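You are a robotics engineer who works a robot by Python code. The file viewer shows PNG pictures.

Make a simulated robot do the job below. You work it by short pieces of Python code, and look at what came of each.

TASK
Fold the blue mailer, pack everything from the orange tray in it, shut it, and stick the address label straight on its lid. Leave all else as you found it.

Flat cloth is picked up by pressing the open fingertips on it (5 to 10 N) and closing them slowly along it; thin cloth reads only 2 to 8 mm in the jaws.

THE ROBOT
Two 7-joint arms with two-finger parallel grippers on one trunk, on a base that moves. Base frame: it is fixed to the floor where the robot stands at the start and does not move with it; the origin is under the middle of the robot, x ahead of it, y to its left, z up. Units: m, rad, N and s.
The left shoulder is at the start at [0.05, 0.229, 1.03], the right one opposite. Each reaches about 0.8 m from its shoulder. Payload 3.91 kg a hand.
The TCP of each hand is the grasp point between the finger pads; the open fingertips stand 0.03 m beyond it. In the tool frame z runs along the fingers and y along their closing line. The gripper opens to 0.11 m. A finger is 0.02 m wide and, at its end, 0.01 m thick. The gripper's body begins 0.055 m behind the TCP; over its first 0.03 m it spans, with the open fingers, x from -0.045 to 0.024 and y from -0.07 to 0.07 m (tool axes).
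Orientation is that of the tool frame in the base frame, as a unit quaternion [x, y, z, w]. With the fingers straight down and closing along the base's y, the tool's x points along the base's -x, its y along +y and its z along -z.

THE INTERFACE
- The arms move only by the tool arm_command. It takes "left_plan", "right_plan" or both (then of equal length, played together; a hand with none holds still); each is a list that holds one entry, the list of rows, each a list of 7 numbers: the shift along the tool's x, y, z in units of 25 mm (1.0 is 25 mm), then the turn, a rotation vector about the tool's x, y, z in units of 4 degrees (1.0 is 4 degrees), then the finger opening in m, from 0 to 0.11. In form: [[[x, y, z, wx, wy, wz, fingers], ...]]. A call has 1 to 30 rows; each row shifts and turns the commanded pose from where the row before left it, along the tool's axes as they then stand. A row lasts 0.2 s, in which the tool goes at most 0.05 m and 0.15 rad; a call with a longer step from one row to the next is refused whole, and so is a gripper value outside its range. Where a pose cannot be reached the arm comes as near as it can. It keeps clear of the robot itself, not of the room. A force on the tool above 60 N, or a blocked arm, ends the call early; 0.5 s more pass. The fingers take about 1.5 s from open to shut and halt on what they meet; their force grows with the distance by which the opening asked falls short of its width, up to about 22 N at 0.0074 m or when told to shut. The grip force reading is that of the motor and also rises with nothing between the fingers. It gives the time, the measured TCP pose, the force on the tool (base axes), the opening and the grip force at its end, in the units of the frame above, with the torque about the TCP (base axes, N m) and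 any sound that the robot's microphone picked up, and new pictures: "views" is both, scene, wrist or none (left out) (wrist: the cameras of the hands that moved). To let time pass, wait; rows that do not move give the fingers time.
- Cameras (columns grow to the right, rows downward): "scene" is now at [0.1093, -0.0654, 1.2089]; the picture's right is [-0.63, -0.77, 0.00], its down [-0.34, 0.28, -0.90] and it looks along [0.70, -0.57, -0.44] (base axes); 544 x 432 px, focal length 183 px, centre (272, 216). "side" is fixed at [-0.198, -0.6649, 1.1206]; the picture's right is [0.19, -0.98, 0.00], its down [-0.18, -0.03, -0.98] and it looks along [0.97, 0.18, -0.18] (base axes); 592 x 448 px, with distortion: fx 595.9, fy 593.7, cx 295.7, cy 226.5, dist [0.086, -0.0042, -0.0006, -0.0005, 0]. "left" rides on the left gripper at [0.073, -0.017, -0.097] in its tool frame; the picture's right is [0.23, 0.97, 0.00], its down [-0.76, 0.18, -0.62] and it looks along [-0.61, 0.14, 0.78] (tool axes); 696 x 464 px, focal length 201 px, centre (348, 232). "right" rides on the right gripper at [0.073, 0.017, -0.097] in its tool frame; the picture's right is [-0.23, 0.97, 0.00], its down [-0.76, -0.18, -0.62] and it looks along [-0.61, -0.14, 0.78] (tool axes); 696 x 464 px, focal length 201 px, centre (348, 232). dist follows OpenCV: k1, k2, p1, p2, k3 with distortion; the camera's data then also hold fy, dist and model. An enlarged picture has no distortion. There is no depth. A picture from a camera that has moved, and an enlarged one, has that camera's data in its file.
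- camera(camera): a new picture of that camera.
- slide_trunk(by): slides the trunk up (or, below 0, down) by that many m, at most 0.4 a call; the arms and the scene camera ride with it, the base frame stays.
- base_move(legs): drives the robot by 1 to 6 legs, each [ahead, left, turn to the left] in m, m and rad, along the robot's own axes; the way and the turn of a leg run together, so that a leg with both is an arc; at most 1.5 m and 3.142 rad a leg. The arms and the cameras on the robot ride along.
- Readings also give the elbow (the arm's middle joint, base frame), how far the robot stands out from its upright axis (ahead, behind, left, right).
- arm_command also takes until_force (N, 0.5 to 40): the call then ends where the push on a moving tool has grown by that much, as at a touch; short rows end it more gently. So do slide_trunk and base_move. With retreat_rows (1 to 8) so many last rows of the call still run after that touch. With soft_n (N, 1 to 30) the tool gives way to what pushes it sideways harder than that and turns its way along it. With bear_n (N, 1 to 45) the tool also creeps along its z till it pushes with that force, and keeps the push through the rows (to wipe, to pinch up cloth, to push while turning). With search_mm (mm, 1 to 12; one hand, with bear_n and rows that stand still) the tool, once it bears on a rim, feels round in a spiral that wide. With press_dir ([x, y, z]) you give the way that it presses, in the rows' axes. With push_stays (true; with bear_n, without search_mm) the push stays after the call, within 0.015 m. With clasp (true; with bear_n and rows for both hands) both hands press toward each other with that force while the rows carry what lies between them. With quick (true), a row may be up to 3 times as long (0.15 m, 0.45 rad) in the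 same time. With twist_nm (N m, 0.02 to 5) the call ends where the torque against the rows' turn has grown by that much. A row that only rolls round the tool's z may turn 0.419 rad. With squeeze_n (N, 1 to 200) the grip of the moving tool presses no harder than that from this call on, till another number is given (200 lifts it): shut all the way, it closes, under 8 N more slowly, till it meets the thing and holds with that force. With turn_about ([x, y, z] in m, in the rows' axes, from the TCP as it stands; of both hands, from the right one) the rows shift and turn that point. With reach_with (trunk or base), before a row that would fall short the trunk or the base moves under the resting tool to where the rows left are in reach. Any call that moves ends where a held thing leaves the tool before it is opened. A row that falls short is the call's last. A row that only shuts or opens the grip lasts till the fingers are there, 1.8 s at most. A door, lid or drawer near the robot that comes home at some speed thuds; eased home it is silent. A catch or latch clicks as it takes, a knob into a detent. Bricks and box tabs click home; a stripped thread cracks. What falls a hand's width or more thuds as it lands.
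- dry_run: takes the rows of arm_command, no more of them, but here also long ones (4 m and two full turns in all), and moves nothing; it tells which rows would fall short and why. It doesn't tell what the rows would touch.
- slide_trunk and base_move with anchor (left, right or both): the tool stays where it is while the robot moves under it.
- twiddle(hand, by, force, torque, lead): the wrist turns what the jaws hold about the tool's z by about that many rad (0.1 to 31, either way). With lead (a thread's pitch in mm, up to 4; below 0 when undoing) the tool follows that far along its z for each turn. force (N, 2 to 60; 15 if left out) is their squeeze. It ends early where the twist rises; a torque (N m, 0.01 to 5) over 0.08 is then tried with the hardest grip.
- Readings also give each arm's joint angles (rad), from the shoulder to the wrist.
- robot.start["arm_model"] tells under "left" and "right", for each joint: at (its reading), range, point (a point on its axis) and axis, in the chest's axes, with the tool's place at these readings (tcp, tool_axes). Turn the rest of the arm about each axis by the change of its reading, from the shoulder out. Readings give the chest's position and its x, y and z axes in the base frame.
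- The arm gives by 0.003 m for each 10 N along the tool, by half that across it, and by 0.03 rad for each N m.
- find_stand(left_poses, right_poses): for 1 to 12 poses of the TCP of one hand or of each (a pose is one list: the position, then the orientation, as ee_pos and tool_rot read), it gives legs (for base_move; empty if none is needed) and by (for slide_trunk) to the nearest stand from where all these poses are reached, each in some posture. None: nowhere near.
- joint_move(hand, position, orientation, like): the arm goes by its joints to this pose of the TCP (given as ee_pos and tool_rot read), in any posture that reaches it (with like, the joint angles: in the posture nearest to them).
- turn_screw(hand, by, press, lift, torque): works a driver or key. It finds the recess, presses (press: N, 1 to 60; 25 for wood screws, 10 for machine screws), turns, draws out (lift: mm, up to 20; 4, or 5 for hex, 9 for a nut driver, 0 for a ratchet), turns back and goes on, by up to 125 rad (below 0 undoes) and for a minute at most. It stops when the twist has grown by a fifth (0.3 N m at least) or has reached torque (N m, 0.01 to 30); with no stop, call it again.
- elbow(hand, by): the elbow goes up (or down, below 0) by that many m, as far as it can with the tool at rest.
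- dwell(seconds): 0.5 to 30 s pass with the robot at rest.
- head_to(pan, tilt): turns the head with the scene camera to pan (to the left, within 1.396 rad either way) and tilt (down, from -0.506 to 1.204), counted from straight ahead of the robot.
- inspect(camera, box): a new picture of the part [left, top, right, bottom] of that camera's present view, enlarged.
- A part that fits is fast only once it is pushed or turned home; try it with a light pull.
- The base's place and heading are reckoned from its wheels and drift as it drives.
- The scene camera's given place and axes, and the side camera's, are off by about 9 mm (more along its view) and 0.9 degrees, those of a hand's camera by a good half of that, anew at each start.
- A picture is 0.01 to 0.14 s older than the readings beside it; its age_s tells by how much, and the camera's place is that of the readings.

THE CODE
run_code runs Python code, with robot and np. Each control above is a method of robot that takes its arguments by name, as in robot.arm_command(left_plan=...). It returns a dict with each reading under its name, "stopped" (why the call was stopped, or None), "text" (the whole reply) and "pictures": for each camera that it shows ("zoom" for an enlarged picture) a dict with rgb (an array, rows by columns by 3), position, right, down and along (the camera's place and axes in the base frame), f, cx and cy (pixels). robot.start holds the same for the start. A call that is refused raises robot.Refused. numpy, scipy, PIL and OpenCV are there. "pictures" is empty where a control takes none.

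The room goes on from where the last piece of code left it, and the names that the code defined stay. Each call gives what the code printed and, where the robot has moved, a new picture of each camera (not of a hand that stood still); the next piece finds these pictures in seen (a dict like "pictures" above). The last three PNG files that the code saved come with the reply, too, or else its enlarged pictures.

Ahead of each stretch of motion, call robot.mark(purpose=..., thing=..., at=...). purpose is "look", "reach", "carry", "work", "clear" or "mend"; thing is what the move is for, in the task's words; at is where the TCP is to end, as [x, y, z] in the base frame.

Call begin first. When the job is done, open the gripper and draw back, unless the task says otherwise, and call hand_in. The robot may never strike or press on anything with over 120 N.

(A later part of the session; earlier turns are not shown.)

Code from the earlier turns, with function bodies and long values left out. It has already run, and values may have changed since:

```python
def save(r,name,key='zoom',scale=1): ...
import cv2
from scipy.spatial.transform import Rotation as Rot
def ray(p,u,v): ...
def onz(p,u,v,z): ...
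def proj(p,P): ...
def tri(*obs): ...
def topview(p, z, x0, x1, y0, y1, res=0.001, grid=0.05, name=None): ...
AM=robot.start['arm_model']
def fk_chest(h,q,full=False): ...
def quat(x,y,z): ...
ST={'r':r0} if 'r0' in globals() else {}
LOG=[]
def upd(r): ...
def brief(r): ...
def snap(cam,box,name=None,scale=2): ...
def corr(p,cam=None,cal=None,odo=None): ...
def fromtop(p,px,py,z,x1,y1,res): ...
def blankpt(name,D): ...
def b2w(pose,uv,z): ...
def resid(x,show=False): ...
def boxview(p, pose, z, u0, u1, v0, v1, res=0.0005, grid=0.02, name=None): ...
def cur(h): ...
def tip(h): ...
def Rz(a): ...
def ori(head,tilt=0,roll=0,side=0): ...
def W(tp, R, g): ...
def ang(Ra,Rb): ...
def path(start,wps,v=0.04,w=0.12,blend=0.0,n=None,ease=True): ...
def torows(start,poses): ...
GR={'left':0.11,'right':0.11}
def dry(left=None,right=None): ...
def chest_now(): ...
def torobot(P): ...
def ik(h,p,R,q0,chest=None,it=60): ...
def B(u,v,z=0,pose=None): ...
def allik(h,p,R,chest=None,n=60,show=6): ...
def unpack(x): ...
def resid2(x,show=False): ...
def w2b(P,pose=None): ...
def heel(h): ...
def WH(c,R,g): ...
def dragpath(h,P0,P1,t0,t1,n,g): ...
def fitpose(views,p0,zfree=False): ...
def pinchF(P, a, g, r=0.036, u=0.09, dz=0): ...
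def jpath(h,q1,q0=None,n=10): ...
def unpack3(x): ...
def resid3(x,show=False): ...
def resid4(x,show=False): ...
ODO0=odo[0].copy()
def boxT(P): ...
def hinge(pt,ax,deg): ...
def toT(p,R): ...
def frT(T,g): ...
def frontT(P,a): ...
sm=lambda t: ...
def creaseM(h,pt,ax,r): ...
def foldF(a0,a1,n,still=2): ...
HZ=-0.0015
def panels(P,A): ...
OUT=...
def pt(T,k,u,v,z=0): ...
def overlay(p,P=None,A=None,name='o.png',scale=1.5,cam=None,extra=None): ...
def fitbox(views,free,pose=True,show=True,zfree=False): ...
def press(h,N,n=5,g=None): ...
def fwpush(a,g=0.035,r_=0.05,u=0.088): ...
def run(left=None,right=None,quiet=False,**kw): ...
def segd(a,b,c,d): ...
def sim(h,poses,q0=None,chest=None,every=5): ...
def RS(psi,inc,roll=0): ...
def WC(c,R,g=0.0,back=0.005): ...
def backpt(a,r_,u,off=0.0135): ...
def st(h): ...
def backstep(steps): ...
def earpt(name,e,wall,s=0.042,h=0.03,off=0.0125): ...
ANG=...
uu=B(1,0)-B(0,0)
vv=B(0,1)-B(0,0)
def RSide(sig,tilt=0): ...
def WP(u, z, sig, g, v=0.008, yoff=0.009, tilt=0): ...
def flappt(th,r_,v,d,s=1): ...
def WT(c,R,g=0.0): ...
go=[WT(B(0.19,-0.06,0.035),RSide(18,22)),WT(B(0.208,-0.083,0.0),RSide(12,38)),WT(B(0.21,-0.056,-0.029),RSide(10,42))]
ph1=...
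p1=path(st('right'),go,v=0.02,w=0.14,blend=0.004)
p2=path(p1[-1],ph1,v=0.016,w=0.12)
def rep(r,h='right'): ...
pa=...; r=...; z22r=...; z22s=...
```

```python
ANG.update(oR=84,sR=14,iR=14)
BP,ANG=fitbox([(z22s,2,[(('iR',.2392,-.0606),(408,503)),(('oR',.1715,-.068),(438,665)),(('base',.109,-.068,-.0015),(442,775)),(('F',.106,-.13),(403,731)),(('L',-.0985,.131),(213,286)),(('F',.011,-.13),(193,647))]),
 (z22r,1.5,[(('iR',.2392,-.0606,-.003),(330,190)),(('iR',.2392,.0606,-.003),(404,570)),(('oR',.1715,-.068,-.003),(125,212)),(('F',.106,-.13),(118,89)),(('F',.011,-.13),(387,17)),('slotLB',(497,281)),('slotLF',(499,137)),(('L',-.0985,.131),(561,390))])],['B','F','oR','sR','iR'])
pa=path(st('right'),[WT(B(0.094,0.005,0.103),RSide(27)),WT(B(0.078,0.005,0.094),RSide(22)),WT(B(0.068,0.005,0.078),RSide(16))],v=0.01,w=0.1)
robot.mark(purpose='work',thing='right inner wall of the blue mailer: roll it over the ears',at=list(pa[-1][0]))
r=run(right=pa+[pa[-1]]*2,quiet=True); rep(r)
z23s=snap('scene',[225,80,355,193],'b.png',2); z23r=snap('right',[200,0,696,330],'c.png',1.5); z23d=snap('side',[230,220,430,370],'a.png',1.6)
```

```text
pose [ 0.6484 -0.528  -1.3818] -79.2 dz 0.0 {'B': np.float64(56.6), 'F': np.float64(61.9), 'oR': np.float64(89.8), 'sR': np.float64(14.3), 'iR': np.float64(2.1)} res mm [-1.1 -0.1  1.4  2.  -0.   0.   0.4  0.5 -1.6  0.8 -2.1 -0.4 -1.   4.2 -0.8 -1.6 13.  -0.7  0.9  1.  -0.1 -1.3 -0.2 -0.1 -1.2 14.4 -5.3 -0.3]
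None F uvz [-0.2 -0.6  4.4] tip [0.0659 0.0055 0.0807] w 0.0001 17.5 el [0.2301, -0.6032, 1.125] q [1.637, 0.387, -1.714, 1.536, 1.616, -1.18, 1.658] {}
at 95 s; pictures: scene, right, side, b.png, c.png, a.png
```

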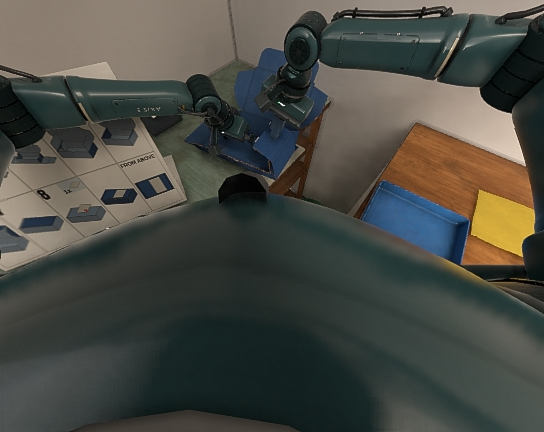

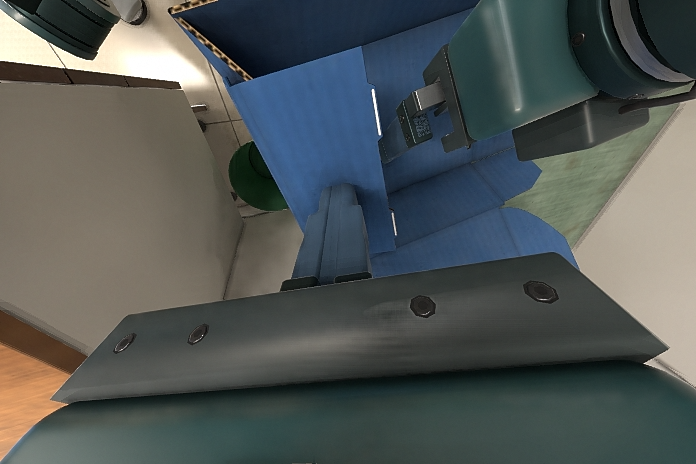

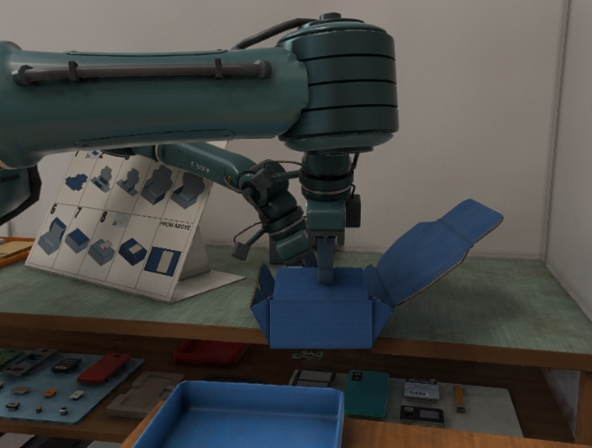

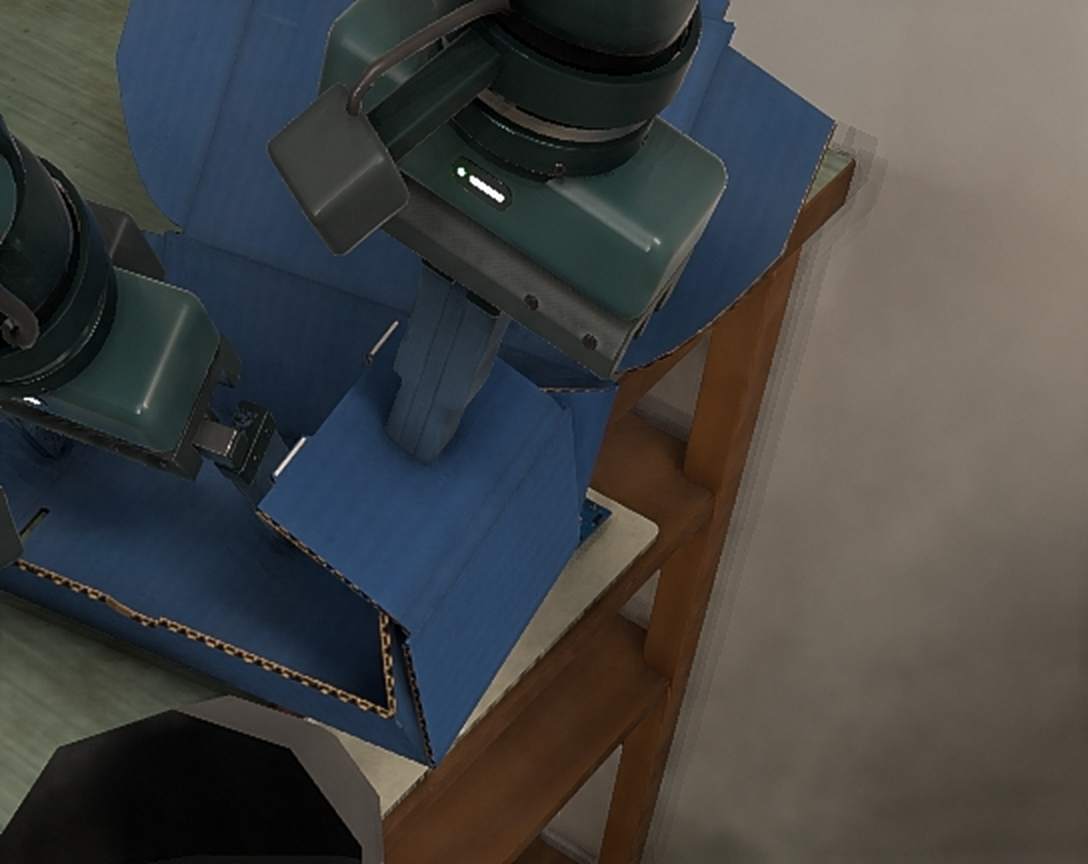

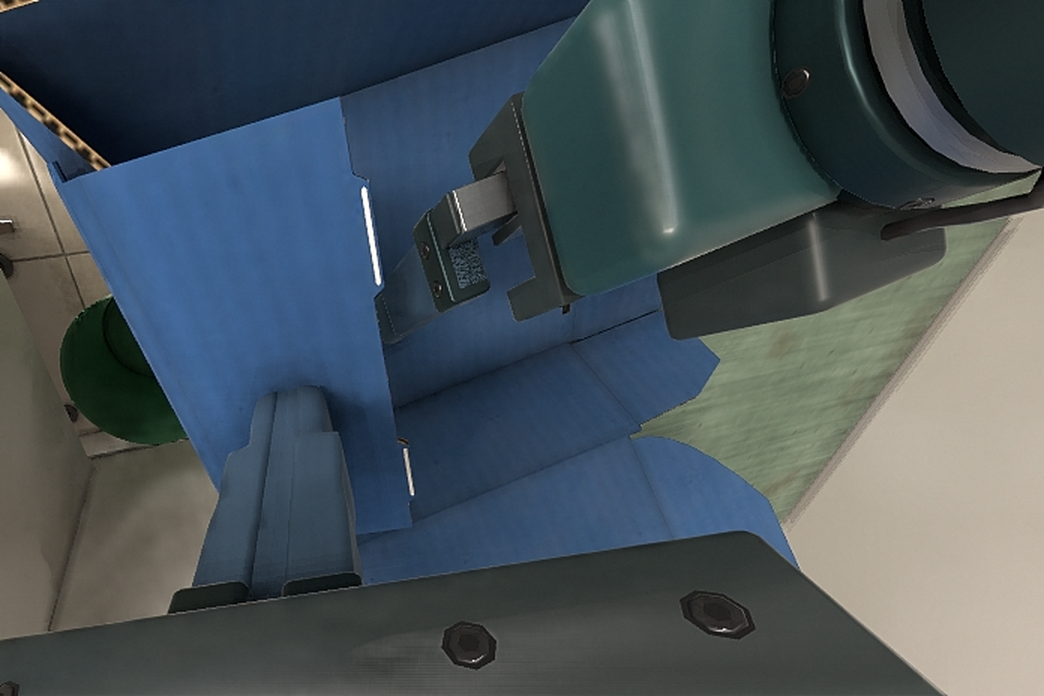

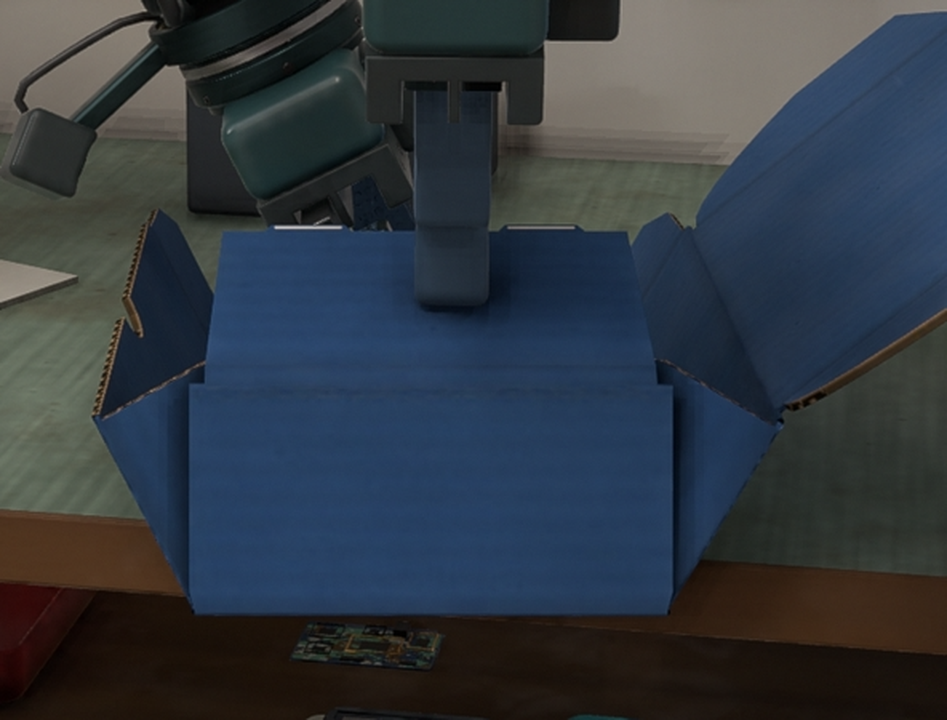

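```python
ANG.update(oR=97,sR=45,iR=30,eFR=110,eBR=110)
BP,ANG=fitbox([(z23s,2,[(('iR',.2392,-.0606),(259,510)),(('oR',.1715,-.068),(403,640)),(('base',.109,-.068,-.0015),(432,766)),(('F',.106,-.13),(388,712)),(('L',-.0985,.131),(181,233)),(('F',.011,-.13),(157,621)),(('B',.106,.131,-.003),(617,385)),(('oR',.1715,.068,-.003),(571,408)),(('dR',.1513,.235),(833,121))]),
 (z23r,1.5,[(('iR',.2392,-.0606,-.003),(341,97)),(('iR',.2392,.0606,-.003),(411,527)),(('oR',.1715,-.068,-.003),(49,162)),('cornLB',(570,343)),(('L',-.0985,.131),(630,435))]),
 (z23d,1.6,[(('iR',.2392,-.0606,-.003),(222,232)),(('iR',.2392,.0606,-.003),(629,232)),(('oR',.1715,-.068,-.003),(190,385)),(('oR',.1715,.068,-.003),(672,386)),(('F',.106,-.13,-.003),(93,416)),(('B',.106,.131,-.003),(783,425))])],['B','F','oR','sR','iR','L'])
hd=np.degrees(BP[2]); uu=B(1,0)-B(0,0); vv=B(0,1)-B(0,0)
print(w2b(tip('right')),w2b(heel('left')),'edge u at v=0:',w2b([0.597,-0.535,0.8]))
overlay(z23s,name='a.png',scale=2)
z=snap('left',[0,0,400,330],'b.png',1.4)
```

```text
pose [ 0.6479 -0.527  -1.3967] -80.0 dz -0.1549 {'B': np.float64(61.0), 'F': np.float64(64.9), 'oR': np.float64(100.0), 'sR': np.float64(48.1), 'iR': np.float64(7.0), 'L': np.float64(-21.2)} res mm [-1.8  0.2 -1.3  1.9 -1.3  1.1  0.6  0.4 -1.2  0.4 -0.5 -1.7 -0.4 -0.6 -0.3  1.2 -0.6  0.2 -0.6  1.3 -0.7 -0.6  0.1  0.8 -1.   1.2 -0.9 -0.7  1.1 -0.6 -0.6
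 -0.5  0.3  1.6  0.1  1.5 -0.3  0.8  1.4 -0.3]
[0.0654 0.0076 0.0807] [-0.056   0.0073  0.0004] edge u at v=0: [ 0.0515 -0.0009 -0.0019]
at 95 s; pictures: a.png, b.png
```

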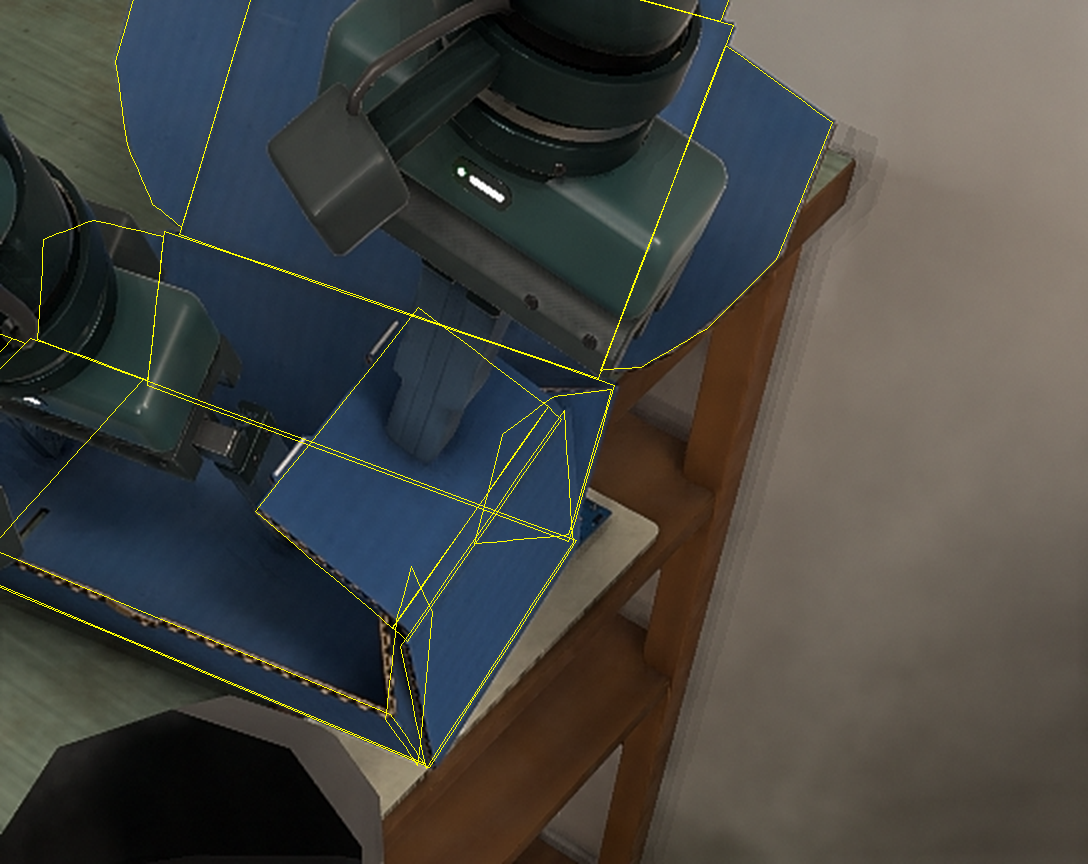

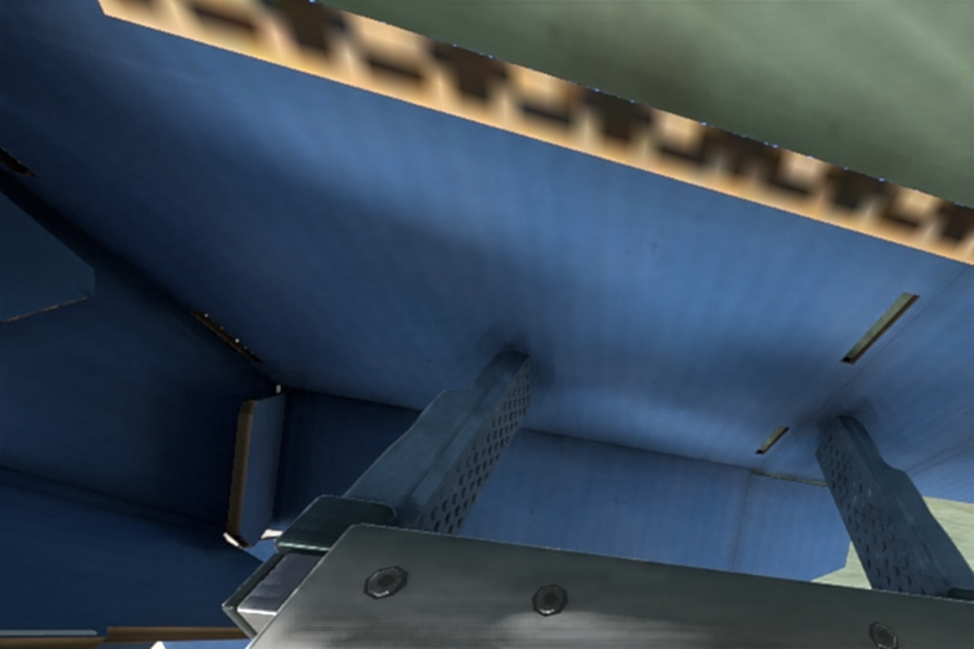

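```python
from PIL import Image
P_={c:robot.camera(camera=c)['pictures'][c] for c in ['scene','side','left','right']}
for c in ['scene','left','right']:
    Image.fromarray(P_[c]['rgb']).resize((int(P_[c]['rgb'].shape[1]*1.7),int(P_[c]['rgb'].shape[0]*1.7)),Image.LANCZOS).save(c+'.png')
```

```text
at 95 s; pictures: scene.png, left.png, right.png
```

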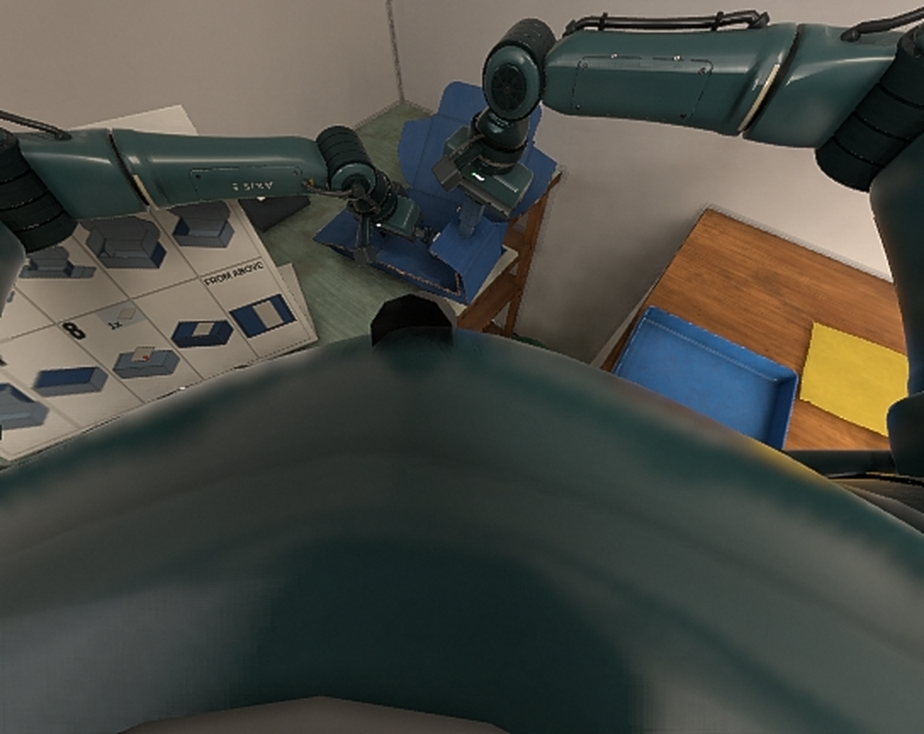

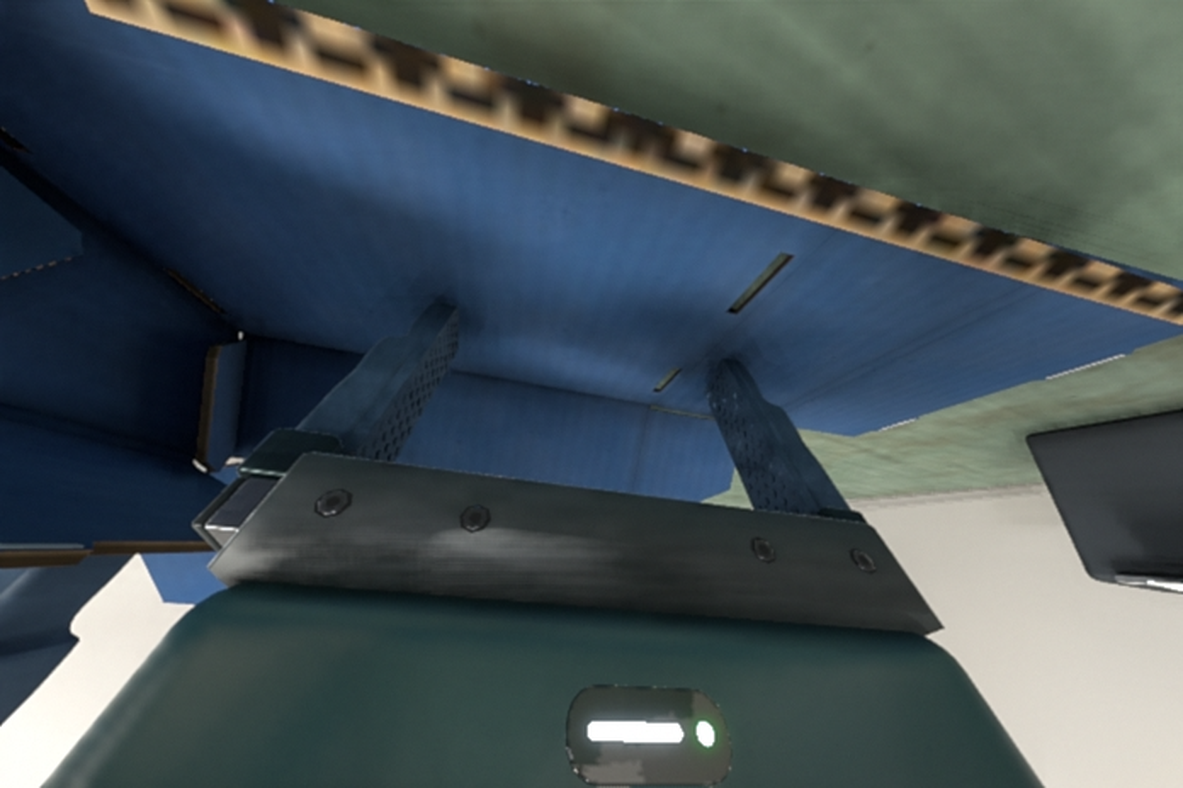

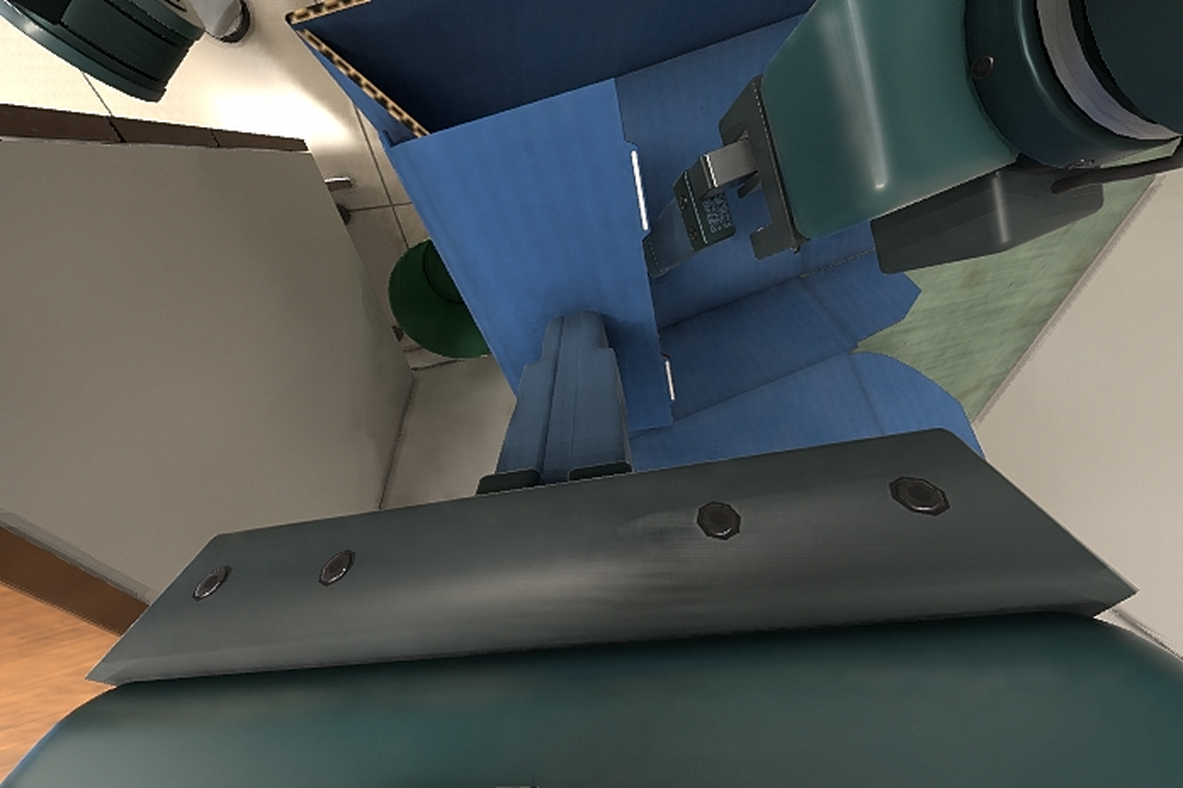

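```python
a=snap('scene',[170,40,350,185],'a.png',2)
print(proj(corr(P_['side'],'side',odo=ODO0),[B(0,0,0),B(0.1,0,0.06)]))
Image.fromarray(P_['side']['rgb']).resize((1184,896),Image.LANCZOS).save('b.png')
c=proj(corr(P_['side'],'side',odo=ODO0),[B(0,0.05,0.05)])[0]
b=snap('side',[int(c[0]-130),int(c[1]-100),int(c[0]+130),int(c[1]+97)],'c.png',2)
```

```text
[[318.8741 318.4703]
 [320.9119 301.4904]]
at 95 s; pictures: a.png, b.png, c.png
```

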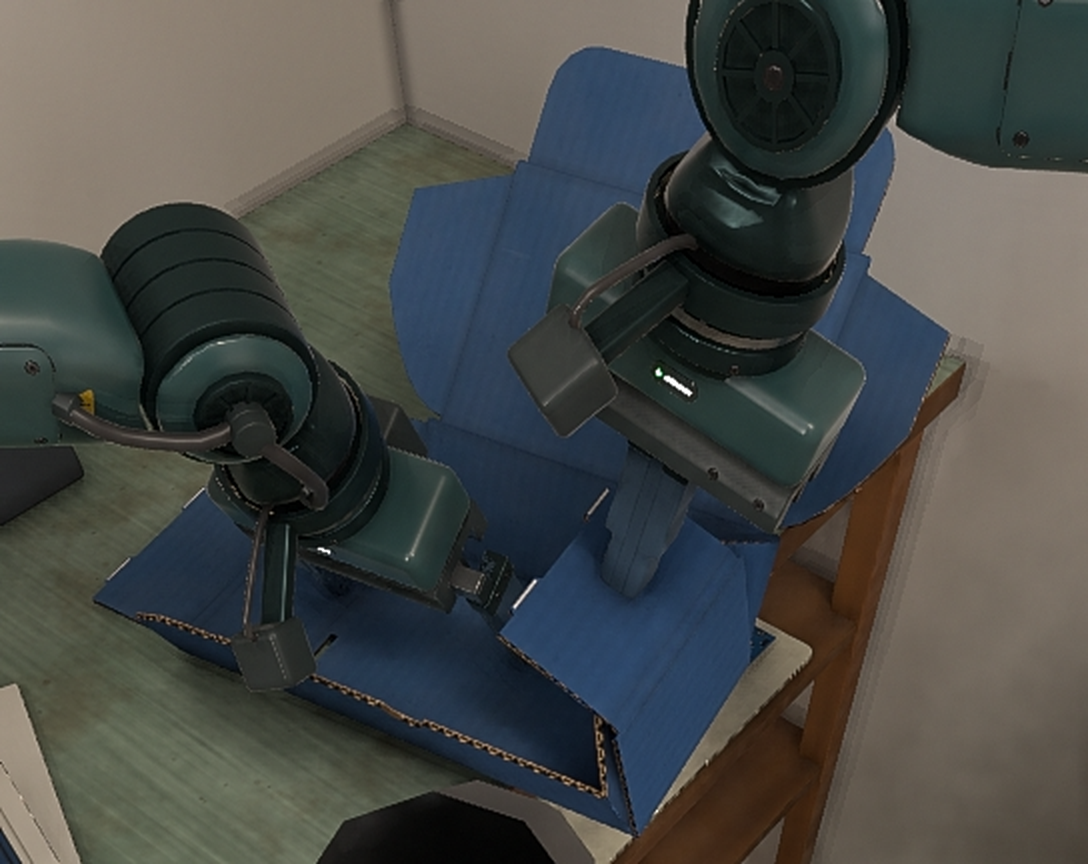

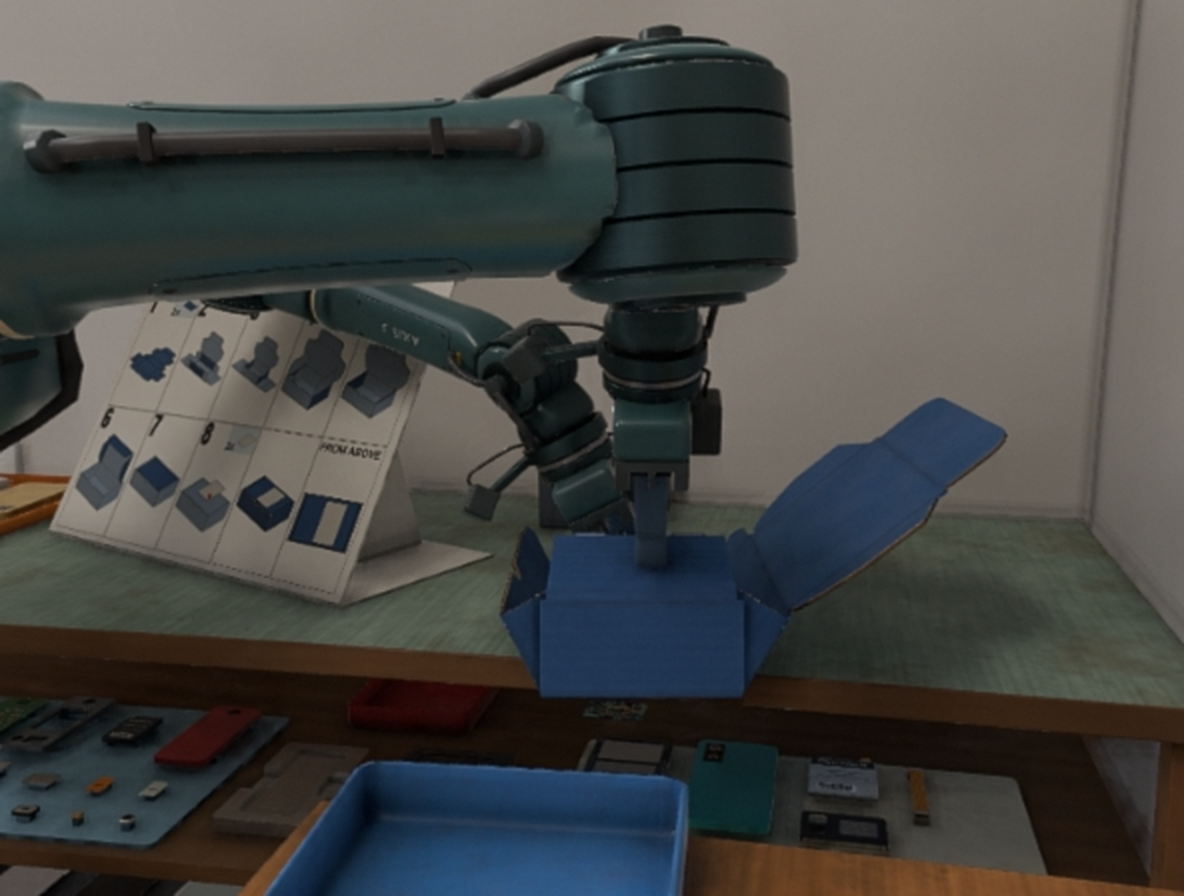

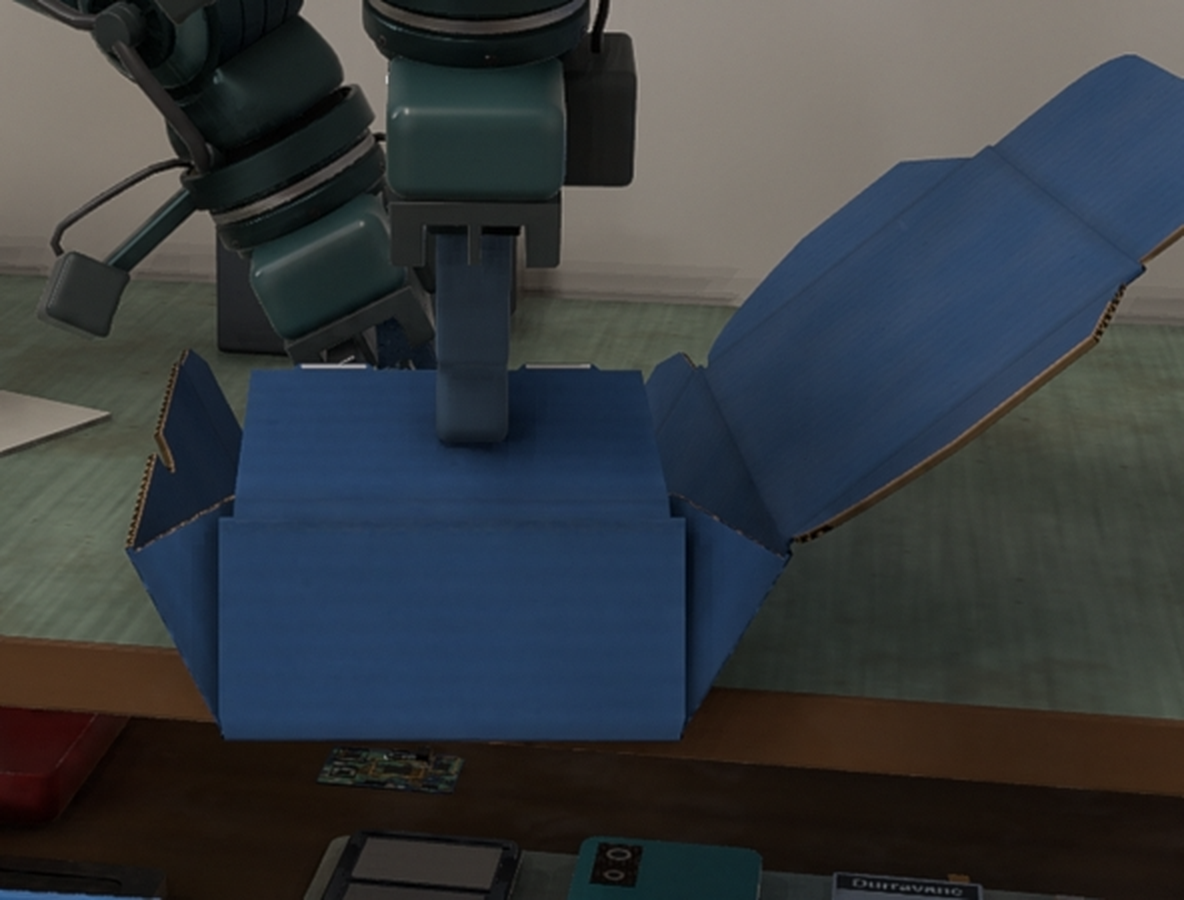

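```python
from matplotlib.path import Path as MP
```

```text
Traceback (most recent call last):
  File "code81", line 1, in <module>
    from matplotlib.path import Path as MP
ModuleNotFoundError: No module named 'matplotlib'
at 95 s; pictures: none, as the robot has not moved
```

```python
def _samp(o,d=0.004):
    o=np.array(o,float); out=[]
    for a,b in zip(o,np.roll(o,-1,0)): out+=list(np.linspace(a,b,max(2,int(np.linalg.norm(b-a)/0.002))))
    c=(o*1e4).astype(np.float32)
    for x in np.arange(o[:,0].min(),o[:,0].max(),d):
        for y in np.arange(o[:,1].min(),o[:,1].max(),d):
            if cv2.pointPolygonTest(c,(x*1e4,y*1e4),False)>0: out.append((x,y))
    out=np.array(out); return np.c_[out,np.full(len(out),HZ),np.ones(len(out))]
SAMP={k:_samp(o) for k,o in OUT.items()}
def parts(h,g):
    P={}
    for s,n in((1,'+'),(-1,'-')):
        for nm,xw,th,z0,z1 in(('tip',.01,.011,0,.03),('mid',.01,.017,-.04,0),('blk',.012,.022,-.06,-.04)):
            y=sorted([s*g/2,s*(g/2+th)]); P[nm+n]=((-xw,y[0],z0),(xw,y[1],z1))
    P['body']=((-.024,-.052,-.115),(.024,.052,-.05)); P['back']=((-.045,-.028,-.10),(-.024,.028,-.054))
    cy=.017 if h=='right' else -.017
    P['cam']=((.062,cy-.017,-.122),(.095,cy+.017,-.09)); P['wrist']=((-.038,-.038,-.22),(.038,.038,-.115))
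    return P
def sdbox(X,lo,hi):
    c=(np.array(lo)+hi)/2; e=(np.array(hi)-lo)/2; q=np.abs(X-c)-e
    return np.linalg.norm(np.maximum(q,0),axis=1)+np.minimum(q.max(1),0)
def clear(h,pose,A=None,P=None,thr=0.008,pr=True):
    p,R,g=pose; T=panels(BP if P is None else P,A or ANG); out={}
    PP=parts(h,g)
    for k,S in SAMP.items():
        X=((T[k]@S.T).T[:,:3]-p)@R
        for nm,(lo,hi) in PP.items():
            d=sdbox(X,lo,hi).min()-0.0015
            if d<thr: out[nm+'/'+k]=round(float(d*1000),1)
    if pr: print(out)
    return out
def partpts(h,pose):
    p,R,g=pose; out={}
    for nm,(lo,hi) in parts(h,g).items():
        G=np.stack(np.meshgrid(*[np.linspace(a,b,max(2,int((b-a)/0.008)+1)) for a,b in zip(lo,hi)]),-1).reshape(-1,3); out[nm]=G@R.T+p
    return out
def hh(l,r):
    best=(9,)
    for a,X in partpts('left',l).items():
        Y=(X-r[0])@r[1]
        for b,(lo,hi) in parts('right',r[2]).items():
            d=sdbox(Y,lo,hi).min()
            if d<best[0]: best=(round(float(d),3),a,b)
    return best
def now(h): return (*cur(h),GR[h])
clear('left',now('left')); clear('right',now('right')); print(hh(now('left'),now('right')))
for h in('left','right'):
    F=np.array(ST[h+'_force']); print(h,[round(x,1) for x in(F@uu,F@vv,F[2])],ST[h+'_joint angles'])
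print({k:v for k,v in LOG[-1].items() if 'mean' in k})
print(AM['left']['range'],AM['right']['range'])
```

```text
{'tip+/base': 1.4, 'tip-/base': 0.3, 'tip+/oL': 1.1}
{'tip+/iR': 1.2, 'tip-/iR': 2.5}
(0.034, 'blk-', 'tip+')
left [np.float64(-0.3), np.float64(2.6), np.float64(28.1)] [1.485, 0.546, -1.787, 1.555, -1.948, 0.93, -2.438]
right [np.float64(-1.0), np.float64(-0.4), np.float64(3.8)] [1.637, 0.387, -1.714, 1.536, 1.616, -1.18, 1.658]
{'left_mean force': [0.13, -1.97, 29.15], 'right_mean force': [0.11, 0.66, 4.42]}
[[-1.15192, 2.96706], [-0.40143, 2.56563], [-2.56563, 2.56563], [0.03491, 2.51327], [-2.86234, 2.86234], [-2.00713, 2.00713], [-3.00197, 3.00197]] [[-1.15192, 2.96706], [-0.40143, 2.56563], [-2.56563, 2.56563], [0.03491, 2.51327], [-2.86234, 2.86234], [-2.00713, 2.00713], [-3.00197, 3.00197]]
at 95 s; pictures: none, as the robot has not moved
```

```python
RL=ori(hd+90,-10)
UL=-0.022
def LF(g,z=0.0,vp=-0.065):  # inner finger's pad at v=vp, lowest edge of the tip at z
    return W(B(UL,vp-g/2,z+0.0017),RL,g)
s=(*cur('left'),0.11)
wl=[W(B(-0.06,0.004,0.022),s[1],0.09),W(B(-0.058,-0.015,0.075),ori(hd+40,10),0.05),W(B(-0.035,-0.082,0.082),ori(hd+85,-8),0.048),LF(0.046,0.04,-0.062),LF(0.046,0.003)]
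PL=path(s,wl,v=0.028,w=0.13,blend=0.012)
print(len(PL))
for i,p in enumerate(PL):
    print(i,w2b(p[0]+0.03*p[1][:,2]).round(3),round(p[2],3),clear('left',p,pr=False),hh(p,now('right')))
q=sim('left',PL,every=3)
dry(left=PL)
```

```text
18
0 [-0.058  0.012  0.011] 0.102 {'tip+/base': 7.0, 'tip-/base': 6.8, 'tip+/oL': 7.0} (0.039, 'blk-', 'tip+')
1 [-0.06   0.004  0.023] 0.089 {} (0.048, 'body', 'body')
2 [-0.06   0.     0.032] 0.082 {} (0.043, 'body', 'body')
3 [-0.06  -0.003  0.041] 0.075 {} (0.041, 'body', 'body')
4 [-0.06  -0.006  0.05 ] 0.068 {} (0.037, 'body', 'body')
5 [-0.059 -0.009  0.059] 0.062 {} (0.032, 'body', 'body')
6 [-0.059 -0.012  0.068] 0.055 {} (0.025, 'cam', 'cam')
7 [-0.057 -0.018  0.075] 0.05 {} (0.016, 'cam', 'cam')
8 [-0.054 -0.028  0.076] 0.05 {} (0.013, 'cam', 'cam')
9 [-0.051 -0.038  0.077] 0.049 {} (0.011, 'cam', 'cam')
10 [-0.047 -0.048  0.078] 0.049 {} (0.01, 'cam', 'cam')
11 [-0.044 -0.058  0.079] 0.049 {} (0.011, 'cam', 'cam')
12 [-0.04  -0.067  0.08 ] 0.048 {} (0.012, 'cam', 'cam')
13 [-0.037 -0.077  0.081] 0.048 {} (0.017, 'cam', 'cam')
14 [-0.031 -0.083  0.07 ] 0.047 {} (0.017, 'cam', 'cam')
15 [-0.023 -0.085  0.044] 0.046 {} (0.017, 'cam', 'cam')
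16 [-0.022 -0.087  0.018] 0.046 {} (0.027, 'cam', 'cam')
17 [-0.022 -0.088  0.005] 0.046 {'tip-/base': 3.1, 'tip-/F': 3.3} (0.038, 'cam', 'body')
0 e0.000 [ 1.5   0.56 -1.79  1.58 -1.94  0.94 -2.43] el [ 0.78 -0.15  1.09] wr [ 0.69 -0.43  1.01]
3 e0.000 [ 1.56  0.54 -1.75  1.59 -1.86  1.14 -2.21] el [ 0.77 -0.16  1.1 ] wr [ 0.68 -0.44  1.05]
6 e0.000 [ 1.61  0.45 -1.71  1.48 -1.71  1.36 -1.95] el [ 0.76 -0.19  1.12] wr [ 0.67 -0.47  1.09]
9 e0.000 [ 1.62  0.47 -1.68  1.48 -1.58  1.45 -1.65] el [ 0.76 -0.18  1.12] wr [ 0.68 -0.47  1.1 ]
12 e0.000 [ 1.61  0.54 -1.65  1.54 -1.47  1.47 -1.32] el [ 0.77 -0.16  1.12] wr [ 0.69 -0.45  1.1 ]
15 e0.000 [ 1.53  0.59 -1.67  1.6  -1.45  1.37 -1.07] el [ 0.78 -0.15  1.1 ] wr [ 0.69 -0.43  1.06]
17 e0.000 [ 1.47  0.58 -1.7   1.59 -1.5   1.3  -1.07] el [ 0.78 -0.15  1.08] wr [ 0.69 -0.43  1.02]
{'card': (np.float64(0.024), 'fore', 17), 'cardtop': (np.float64(0.044), 'fore', 15)}
every row is in reach
at 95 s; pictures: scene, side
```

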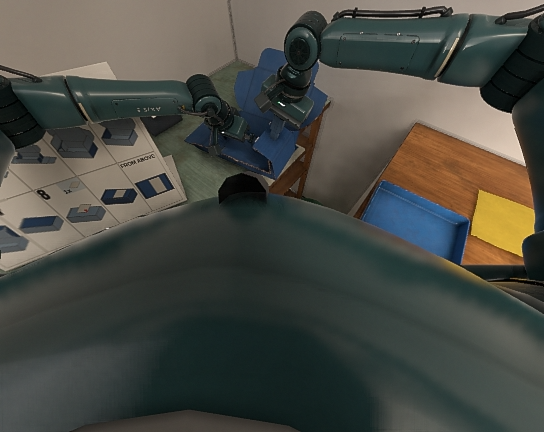

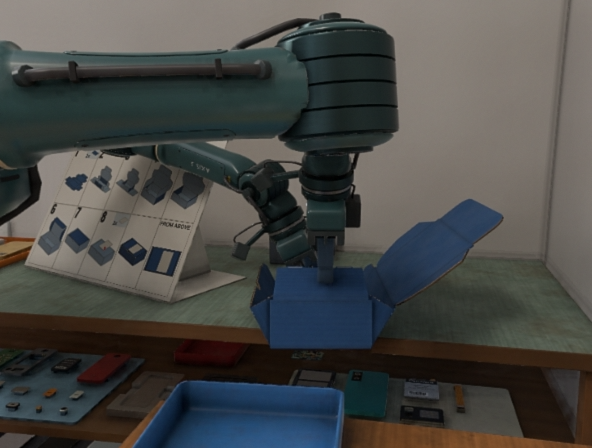

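```python
from scipy.spatial.transform import Slerp
def fingA(c,R,g):  # c: centre of the +y finger's tip (5 mm behind its end)
    return (np.array(c)-R[:,2]*0.025-R[:,1]*(g/2+0.0055),R,g)
def gapA(pose,A,k='iR',part='tip+'):
    p,R,g=pose; T=panels(BP,A)[k]; lo,hi=parts('right',g)[part]
    C=np.array([[x,y,z] for x in(lo[0]+.002,hi[0]-.002) for y in(lo[1]+.002,hi[1]-.002) for z in(0.028,)])@R.T+p
    return ((T[:3,3]-C)@T[:3,2]).min()-0.003-0.002
p,R=cur('right'); cA=p+R[:,2]*0.025+R[:,1]*0.0055; print(w2b(cA),gapA(now('right'),ANG))
G0=gapA(now('right'),ANG)
def onwall(u,v,R,g,A,gap):
    z=0.09
    for _ in range(4):
        ps=fingA(B(u,v,z),R,g); n=-panels(BP,A)['iR'][:3,2]; z-=(gapA(ps,A)-gap)/n[2]
    return fingA(B(u,v,z),R,g)
keys=[(0.057,0.008,R,0.0),
      (0.058,0.009,RS(-55,50,35),0.012),
      (0.060,0.010,RS(-42,25,0),0.07),
      (0.061,0.011,RS(-36,20,-17),0.10),
      (0.062,0.013,RS(-26,20,-22),0.108),
      (0.062,0.013,RS(-10,20,-22),0.104)]
for u,v,Rk,g in keys:
    ps=onwall(u,v,Rk,g,ANG,G0); pb=ps[0]+0.03*Rk[:,2]-Rk[:,1]*g/2
    print('B',w2b(pb).round(3),'y',np.round([Rk[:,1]@uu,Rk[:,1]@vv,Rk[2,1]],2),clear('right',ps,pr=False),hh(now('left'),ps))
```

```text
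[0.0615 0.0077 0.087 ] 0.0010727125106190956
B [0.061 0.008 0.083] y [-0.96  0.03  0.27] {'tip+/iR': 0.8, 'tip-/iR': 2.6} (0.029, 'blk-', 'tip+')
B [0.072 0.014 0.082] y [-0.92 -0.11  0.37] {'tip+/iR': 0.7, 'tip-/iR': 1.7} (0.03, 'blk-', 'tip+')
B [0.107 0.069 0.091] y [-0.67 -0.74  0.  ] {'tip+/iR': 0.4} (0.037, 'blk-', 'tip+')
B [0.108 0.102 0.12 ] y [-0.48 -0.83 -0.27] {'tip+/iR': 0.7} (0.036, 'blk-', 'tip+')
B [0.091 0.116 0.13 ] y [-0.29 -0.89 -0.35] {'tip+/iR': -0.1} (0.037, 'blk-', 'tip+')
B [0.061 0.116 0.129] y [-0.03 -0.94 -0.35] {'tip+/iR': 0.1} (0.037, 'blk-', 'tip+')
at 95 s; pictures: none, as the robot has not moved
```

```python
def keypath(keys,n,A=None,gap=None):
    Rs=Rot.from_matrix([k[2] for k in keys]); L=[0]
    for a,b in zip(keys[:-1],keys[1:]): L.append(L[-1]+max(ang(a[2],b[2])/0.13,abs(a[3]-b[3])/0.016))
    sl=Slerp(L,Rs); out=[]
    for i in range(1,n+1):
        t=i/n; e=1.2/n; k=1/(1-e); t=k*t*t/(2*e) if t<e else (1-k*(1-t)**2/(2*e) if t>1-e else k*(t-e/2))
        s=t*L[-1]; hw=min(0.8,s,L[-1]-s); ss=np.clip(np.linspace(s-hw,s+hw,9),0,L[-1])
        Rk=sl(ss).mean().as_matrix(); u,v,g=[np.interp(ss,L,[k_[j] for k_ in keys]).mean() for j in(0,1,3)]
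        out.append(onwall(u,v,Rk,g,A or ANG,gap))
    return out,L[-1]
keys=[(0.0615,0.008,R,0.0),
      (0.062,0.009,RS(-60,48,25),0.015),
      (0.063,0.010,RS(-42,27,14),0.07),
      (0.063,0.011,RS(-30,20,20),0.106),
      (0.063,0.012,RS(-18,20,24),0.108),
      (0.063,0.012,RS(-9,20,25),0.106)]
PR,L=keypath(keys,17,gap=G0+0.0005); print(L)
prev=now('right')
for i,ps in enumerate(PR):
    Rk=ps[1]; pb=ps[0]+0.03*Rk[:,2]-Rk[:,1]*ps[2]/2
    print(i,'B',w2b(pb).round(3),round(ps[2],3),round(ang(prev[1],Rk),3),clear('right',ps,pr=False),hh(now('left'),ps)[0]); prev=ps
q=sim('right',PR,every=3); r=dry(right=PR)
```

```text
14.500687601721781
0 B [0.067 0.008 0.081] 0.001 0.05 {'tip+/iR': 1.5, 'tip-/iR': 3.3} 0.034
1 B [0.069 0.009 0.081] 0.004 0.117 {'tip+/iR': 1.5, 'tip-/iR': 3.1} 0.034
2 B [0.072 0.011 0.081] 0.007 0.119 {'tip+/iR': 1.2, 'tip-/iR': 3.4} 0.034
3 B [0.074 0.012 0.081] 0.009 0.119 {'tip+/iR': 1.2, 'tip-/iR': 3.8} 0.034
4 B [0.077 0.014 0.082] 0.012 0.119 {'tip+/iR': 1.6, 'tip-/iR': 3.8} 0.035
5 B [0.081 0.016 0.081] 0.016 0.114 {'tip-/sR': 7.2, 'tip+/iR': 1.0, 'tip-/iR': 4.2} 0.035
6 B [0.088 0.02  0.079] 0.025 0.111 {'tip-/sR': 6.1, 'tip+/iR': 0.8, 'tip-/iR': 5.2} 0.036
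7 B [0.097 0.028 0.077] 0.036 0.119 {'tip-/oR': 7.5, 'tip-/sR': 6.4, 'tip+/iR': 0.7, 'tip-/iR': 6.4} 0.036
8 B [0.104 0.037 0.075] 0.047 0.119 {'tip+/iR': 0.6} 0.037
9 B [0.11  0.049 0.073] 0.058 0.119 {'tip+/iR': 0.6} 0.037
10 B [0.115 0.062 0.072] 0.071 0.107 {'tip+/iR': 0.7} 0.038
11 B [0.12  0.075 0.066] 0.084 0.092 {'tip+/iR': 0.8} 0.038
12 B [0.122 0.09  0.059] 0.098 0.093 {'tip-/dR': 5.9, 'tip+/iR': 0.9} 0.038
13 B [0.117 0.101 0.052] 0.106 0.101 {'tip-/dR': 0.3, 'tip+/iR': 1.1} 0.038
14 B [0.107 0.106 0.048] 0.107 0.116 {'tip-/B': 7.2, 'tip-/L': 7.1, 'tip-/dR': 1.2, 'tip-/eBR': 7.4, 'tip+/iR': 1.2} 0.038
15 B [0.095 0.109 0.046] 0.107 0.117 {'tip-/B': 7.1, 'tip-/L': 4.7, 'tip-/dR': 1.0, 'mid-/dR': 0.4, 'tip-/eBR': 7.3, 'tip+/iR': 1.2} 0.039
16 B [0.09  0.11  0.046] 0.106 0.05 {'tip-/B': 7.0, 'tip-/L': 3.6, 'tip-/dR': 1.5, 'mid-/dR': -0.3, 'tip-/eBR': 7.2, 'tip+/iR': 1.2} 0.039
0 e0.000 [ 1.65  0.39 -1.73  1.57  1.56 -1.17  1.7 ] el [ 0.23 -0.6   1.13] wr [ 0.52 -0.55  1.09]
3 e0.000 [ 1.72  0.37 -1.84  1.8   1.14 -1.17  2.01] el [ 0.23 -0.6   1.15] wr [ 0.5  -0.48  1.08]
6 e0.000 [ 1.7   0.37 -1.95  1.97  0.71 -1.26  2.17] el [ 0.23 -0.6   1.14] wr [ 0.47 -0.44  1.04]
9 e0.000 [ 1.63  0.54 -2.03  2.07  0.26 -1.12  2.08] el [ 0.18 -0.61  1.12] wr [ 0.41 -0.46  1.  ]
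12 e0.000 [ 1.48  0.74 -1.99  2.01 -0.15 -0.75  2.09] el [ 0.12 -0.62  1.08] wr [ 0.38 -0.52  0.96]
15 e0.000 [ 1.36  0.81 -1.84  1.78 -0.34 -0.15  2.16] el [ 0.1  -0.61  1.06] wr [ 0.38 -0.6   0.94]
16 e0.000 [ 1.35  0.8  -1.81  1.74 -0.35 -0.07  2.15] el [ 0.1  -0.61  1.05] wr [ 0.38 -0.61  0.94]
{'tray': (np.float64(0.064), 'fore', 16), 'cab': (np.float64(0.091), 'fore', 15)}
every row is in reach
at 95 s; pictures: scene, side
```

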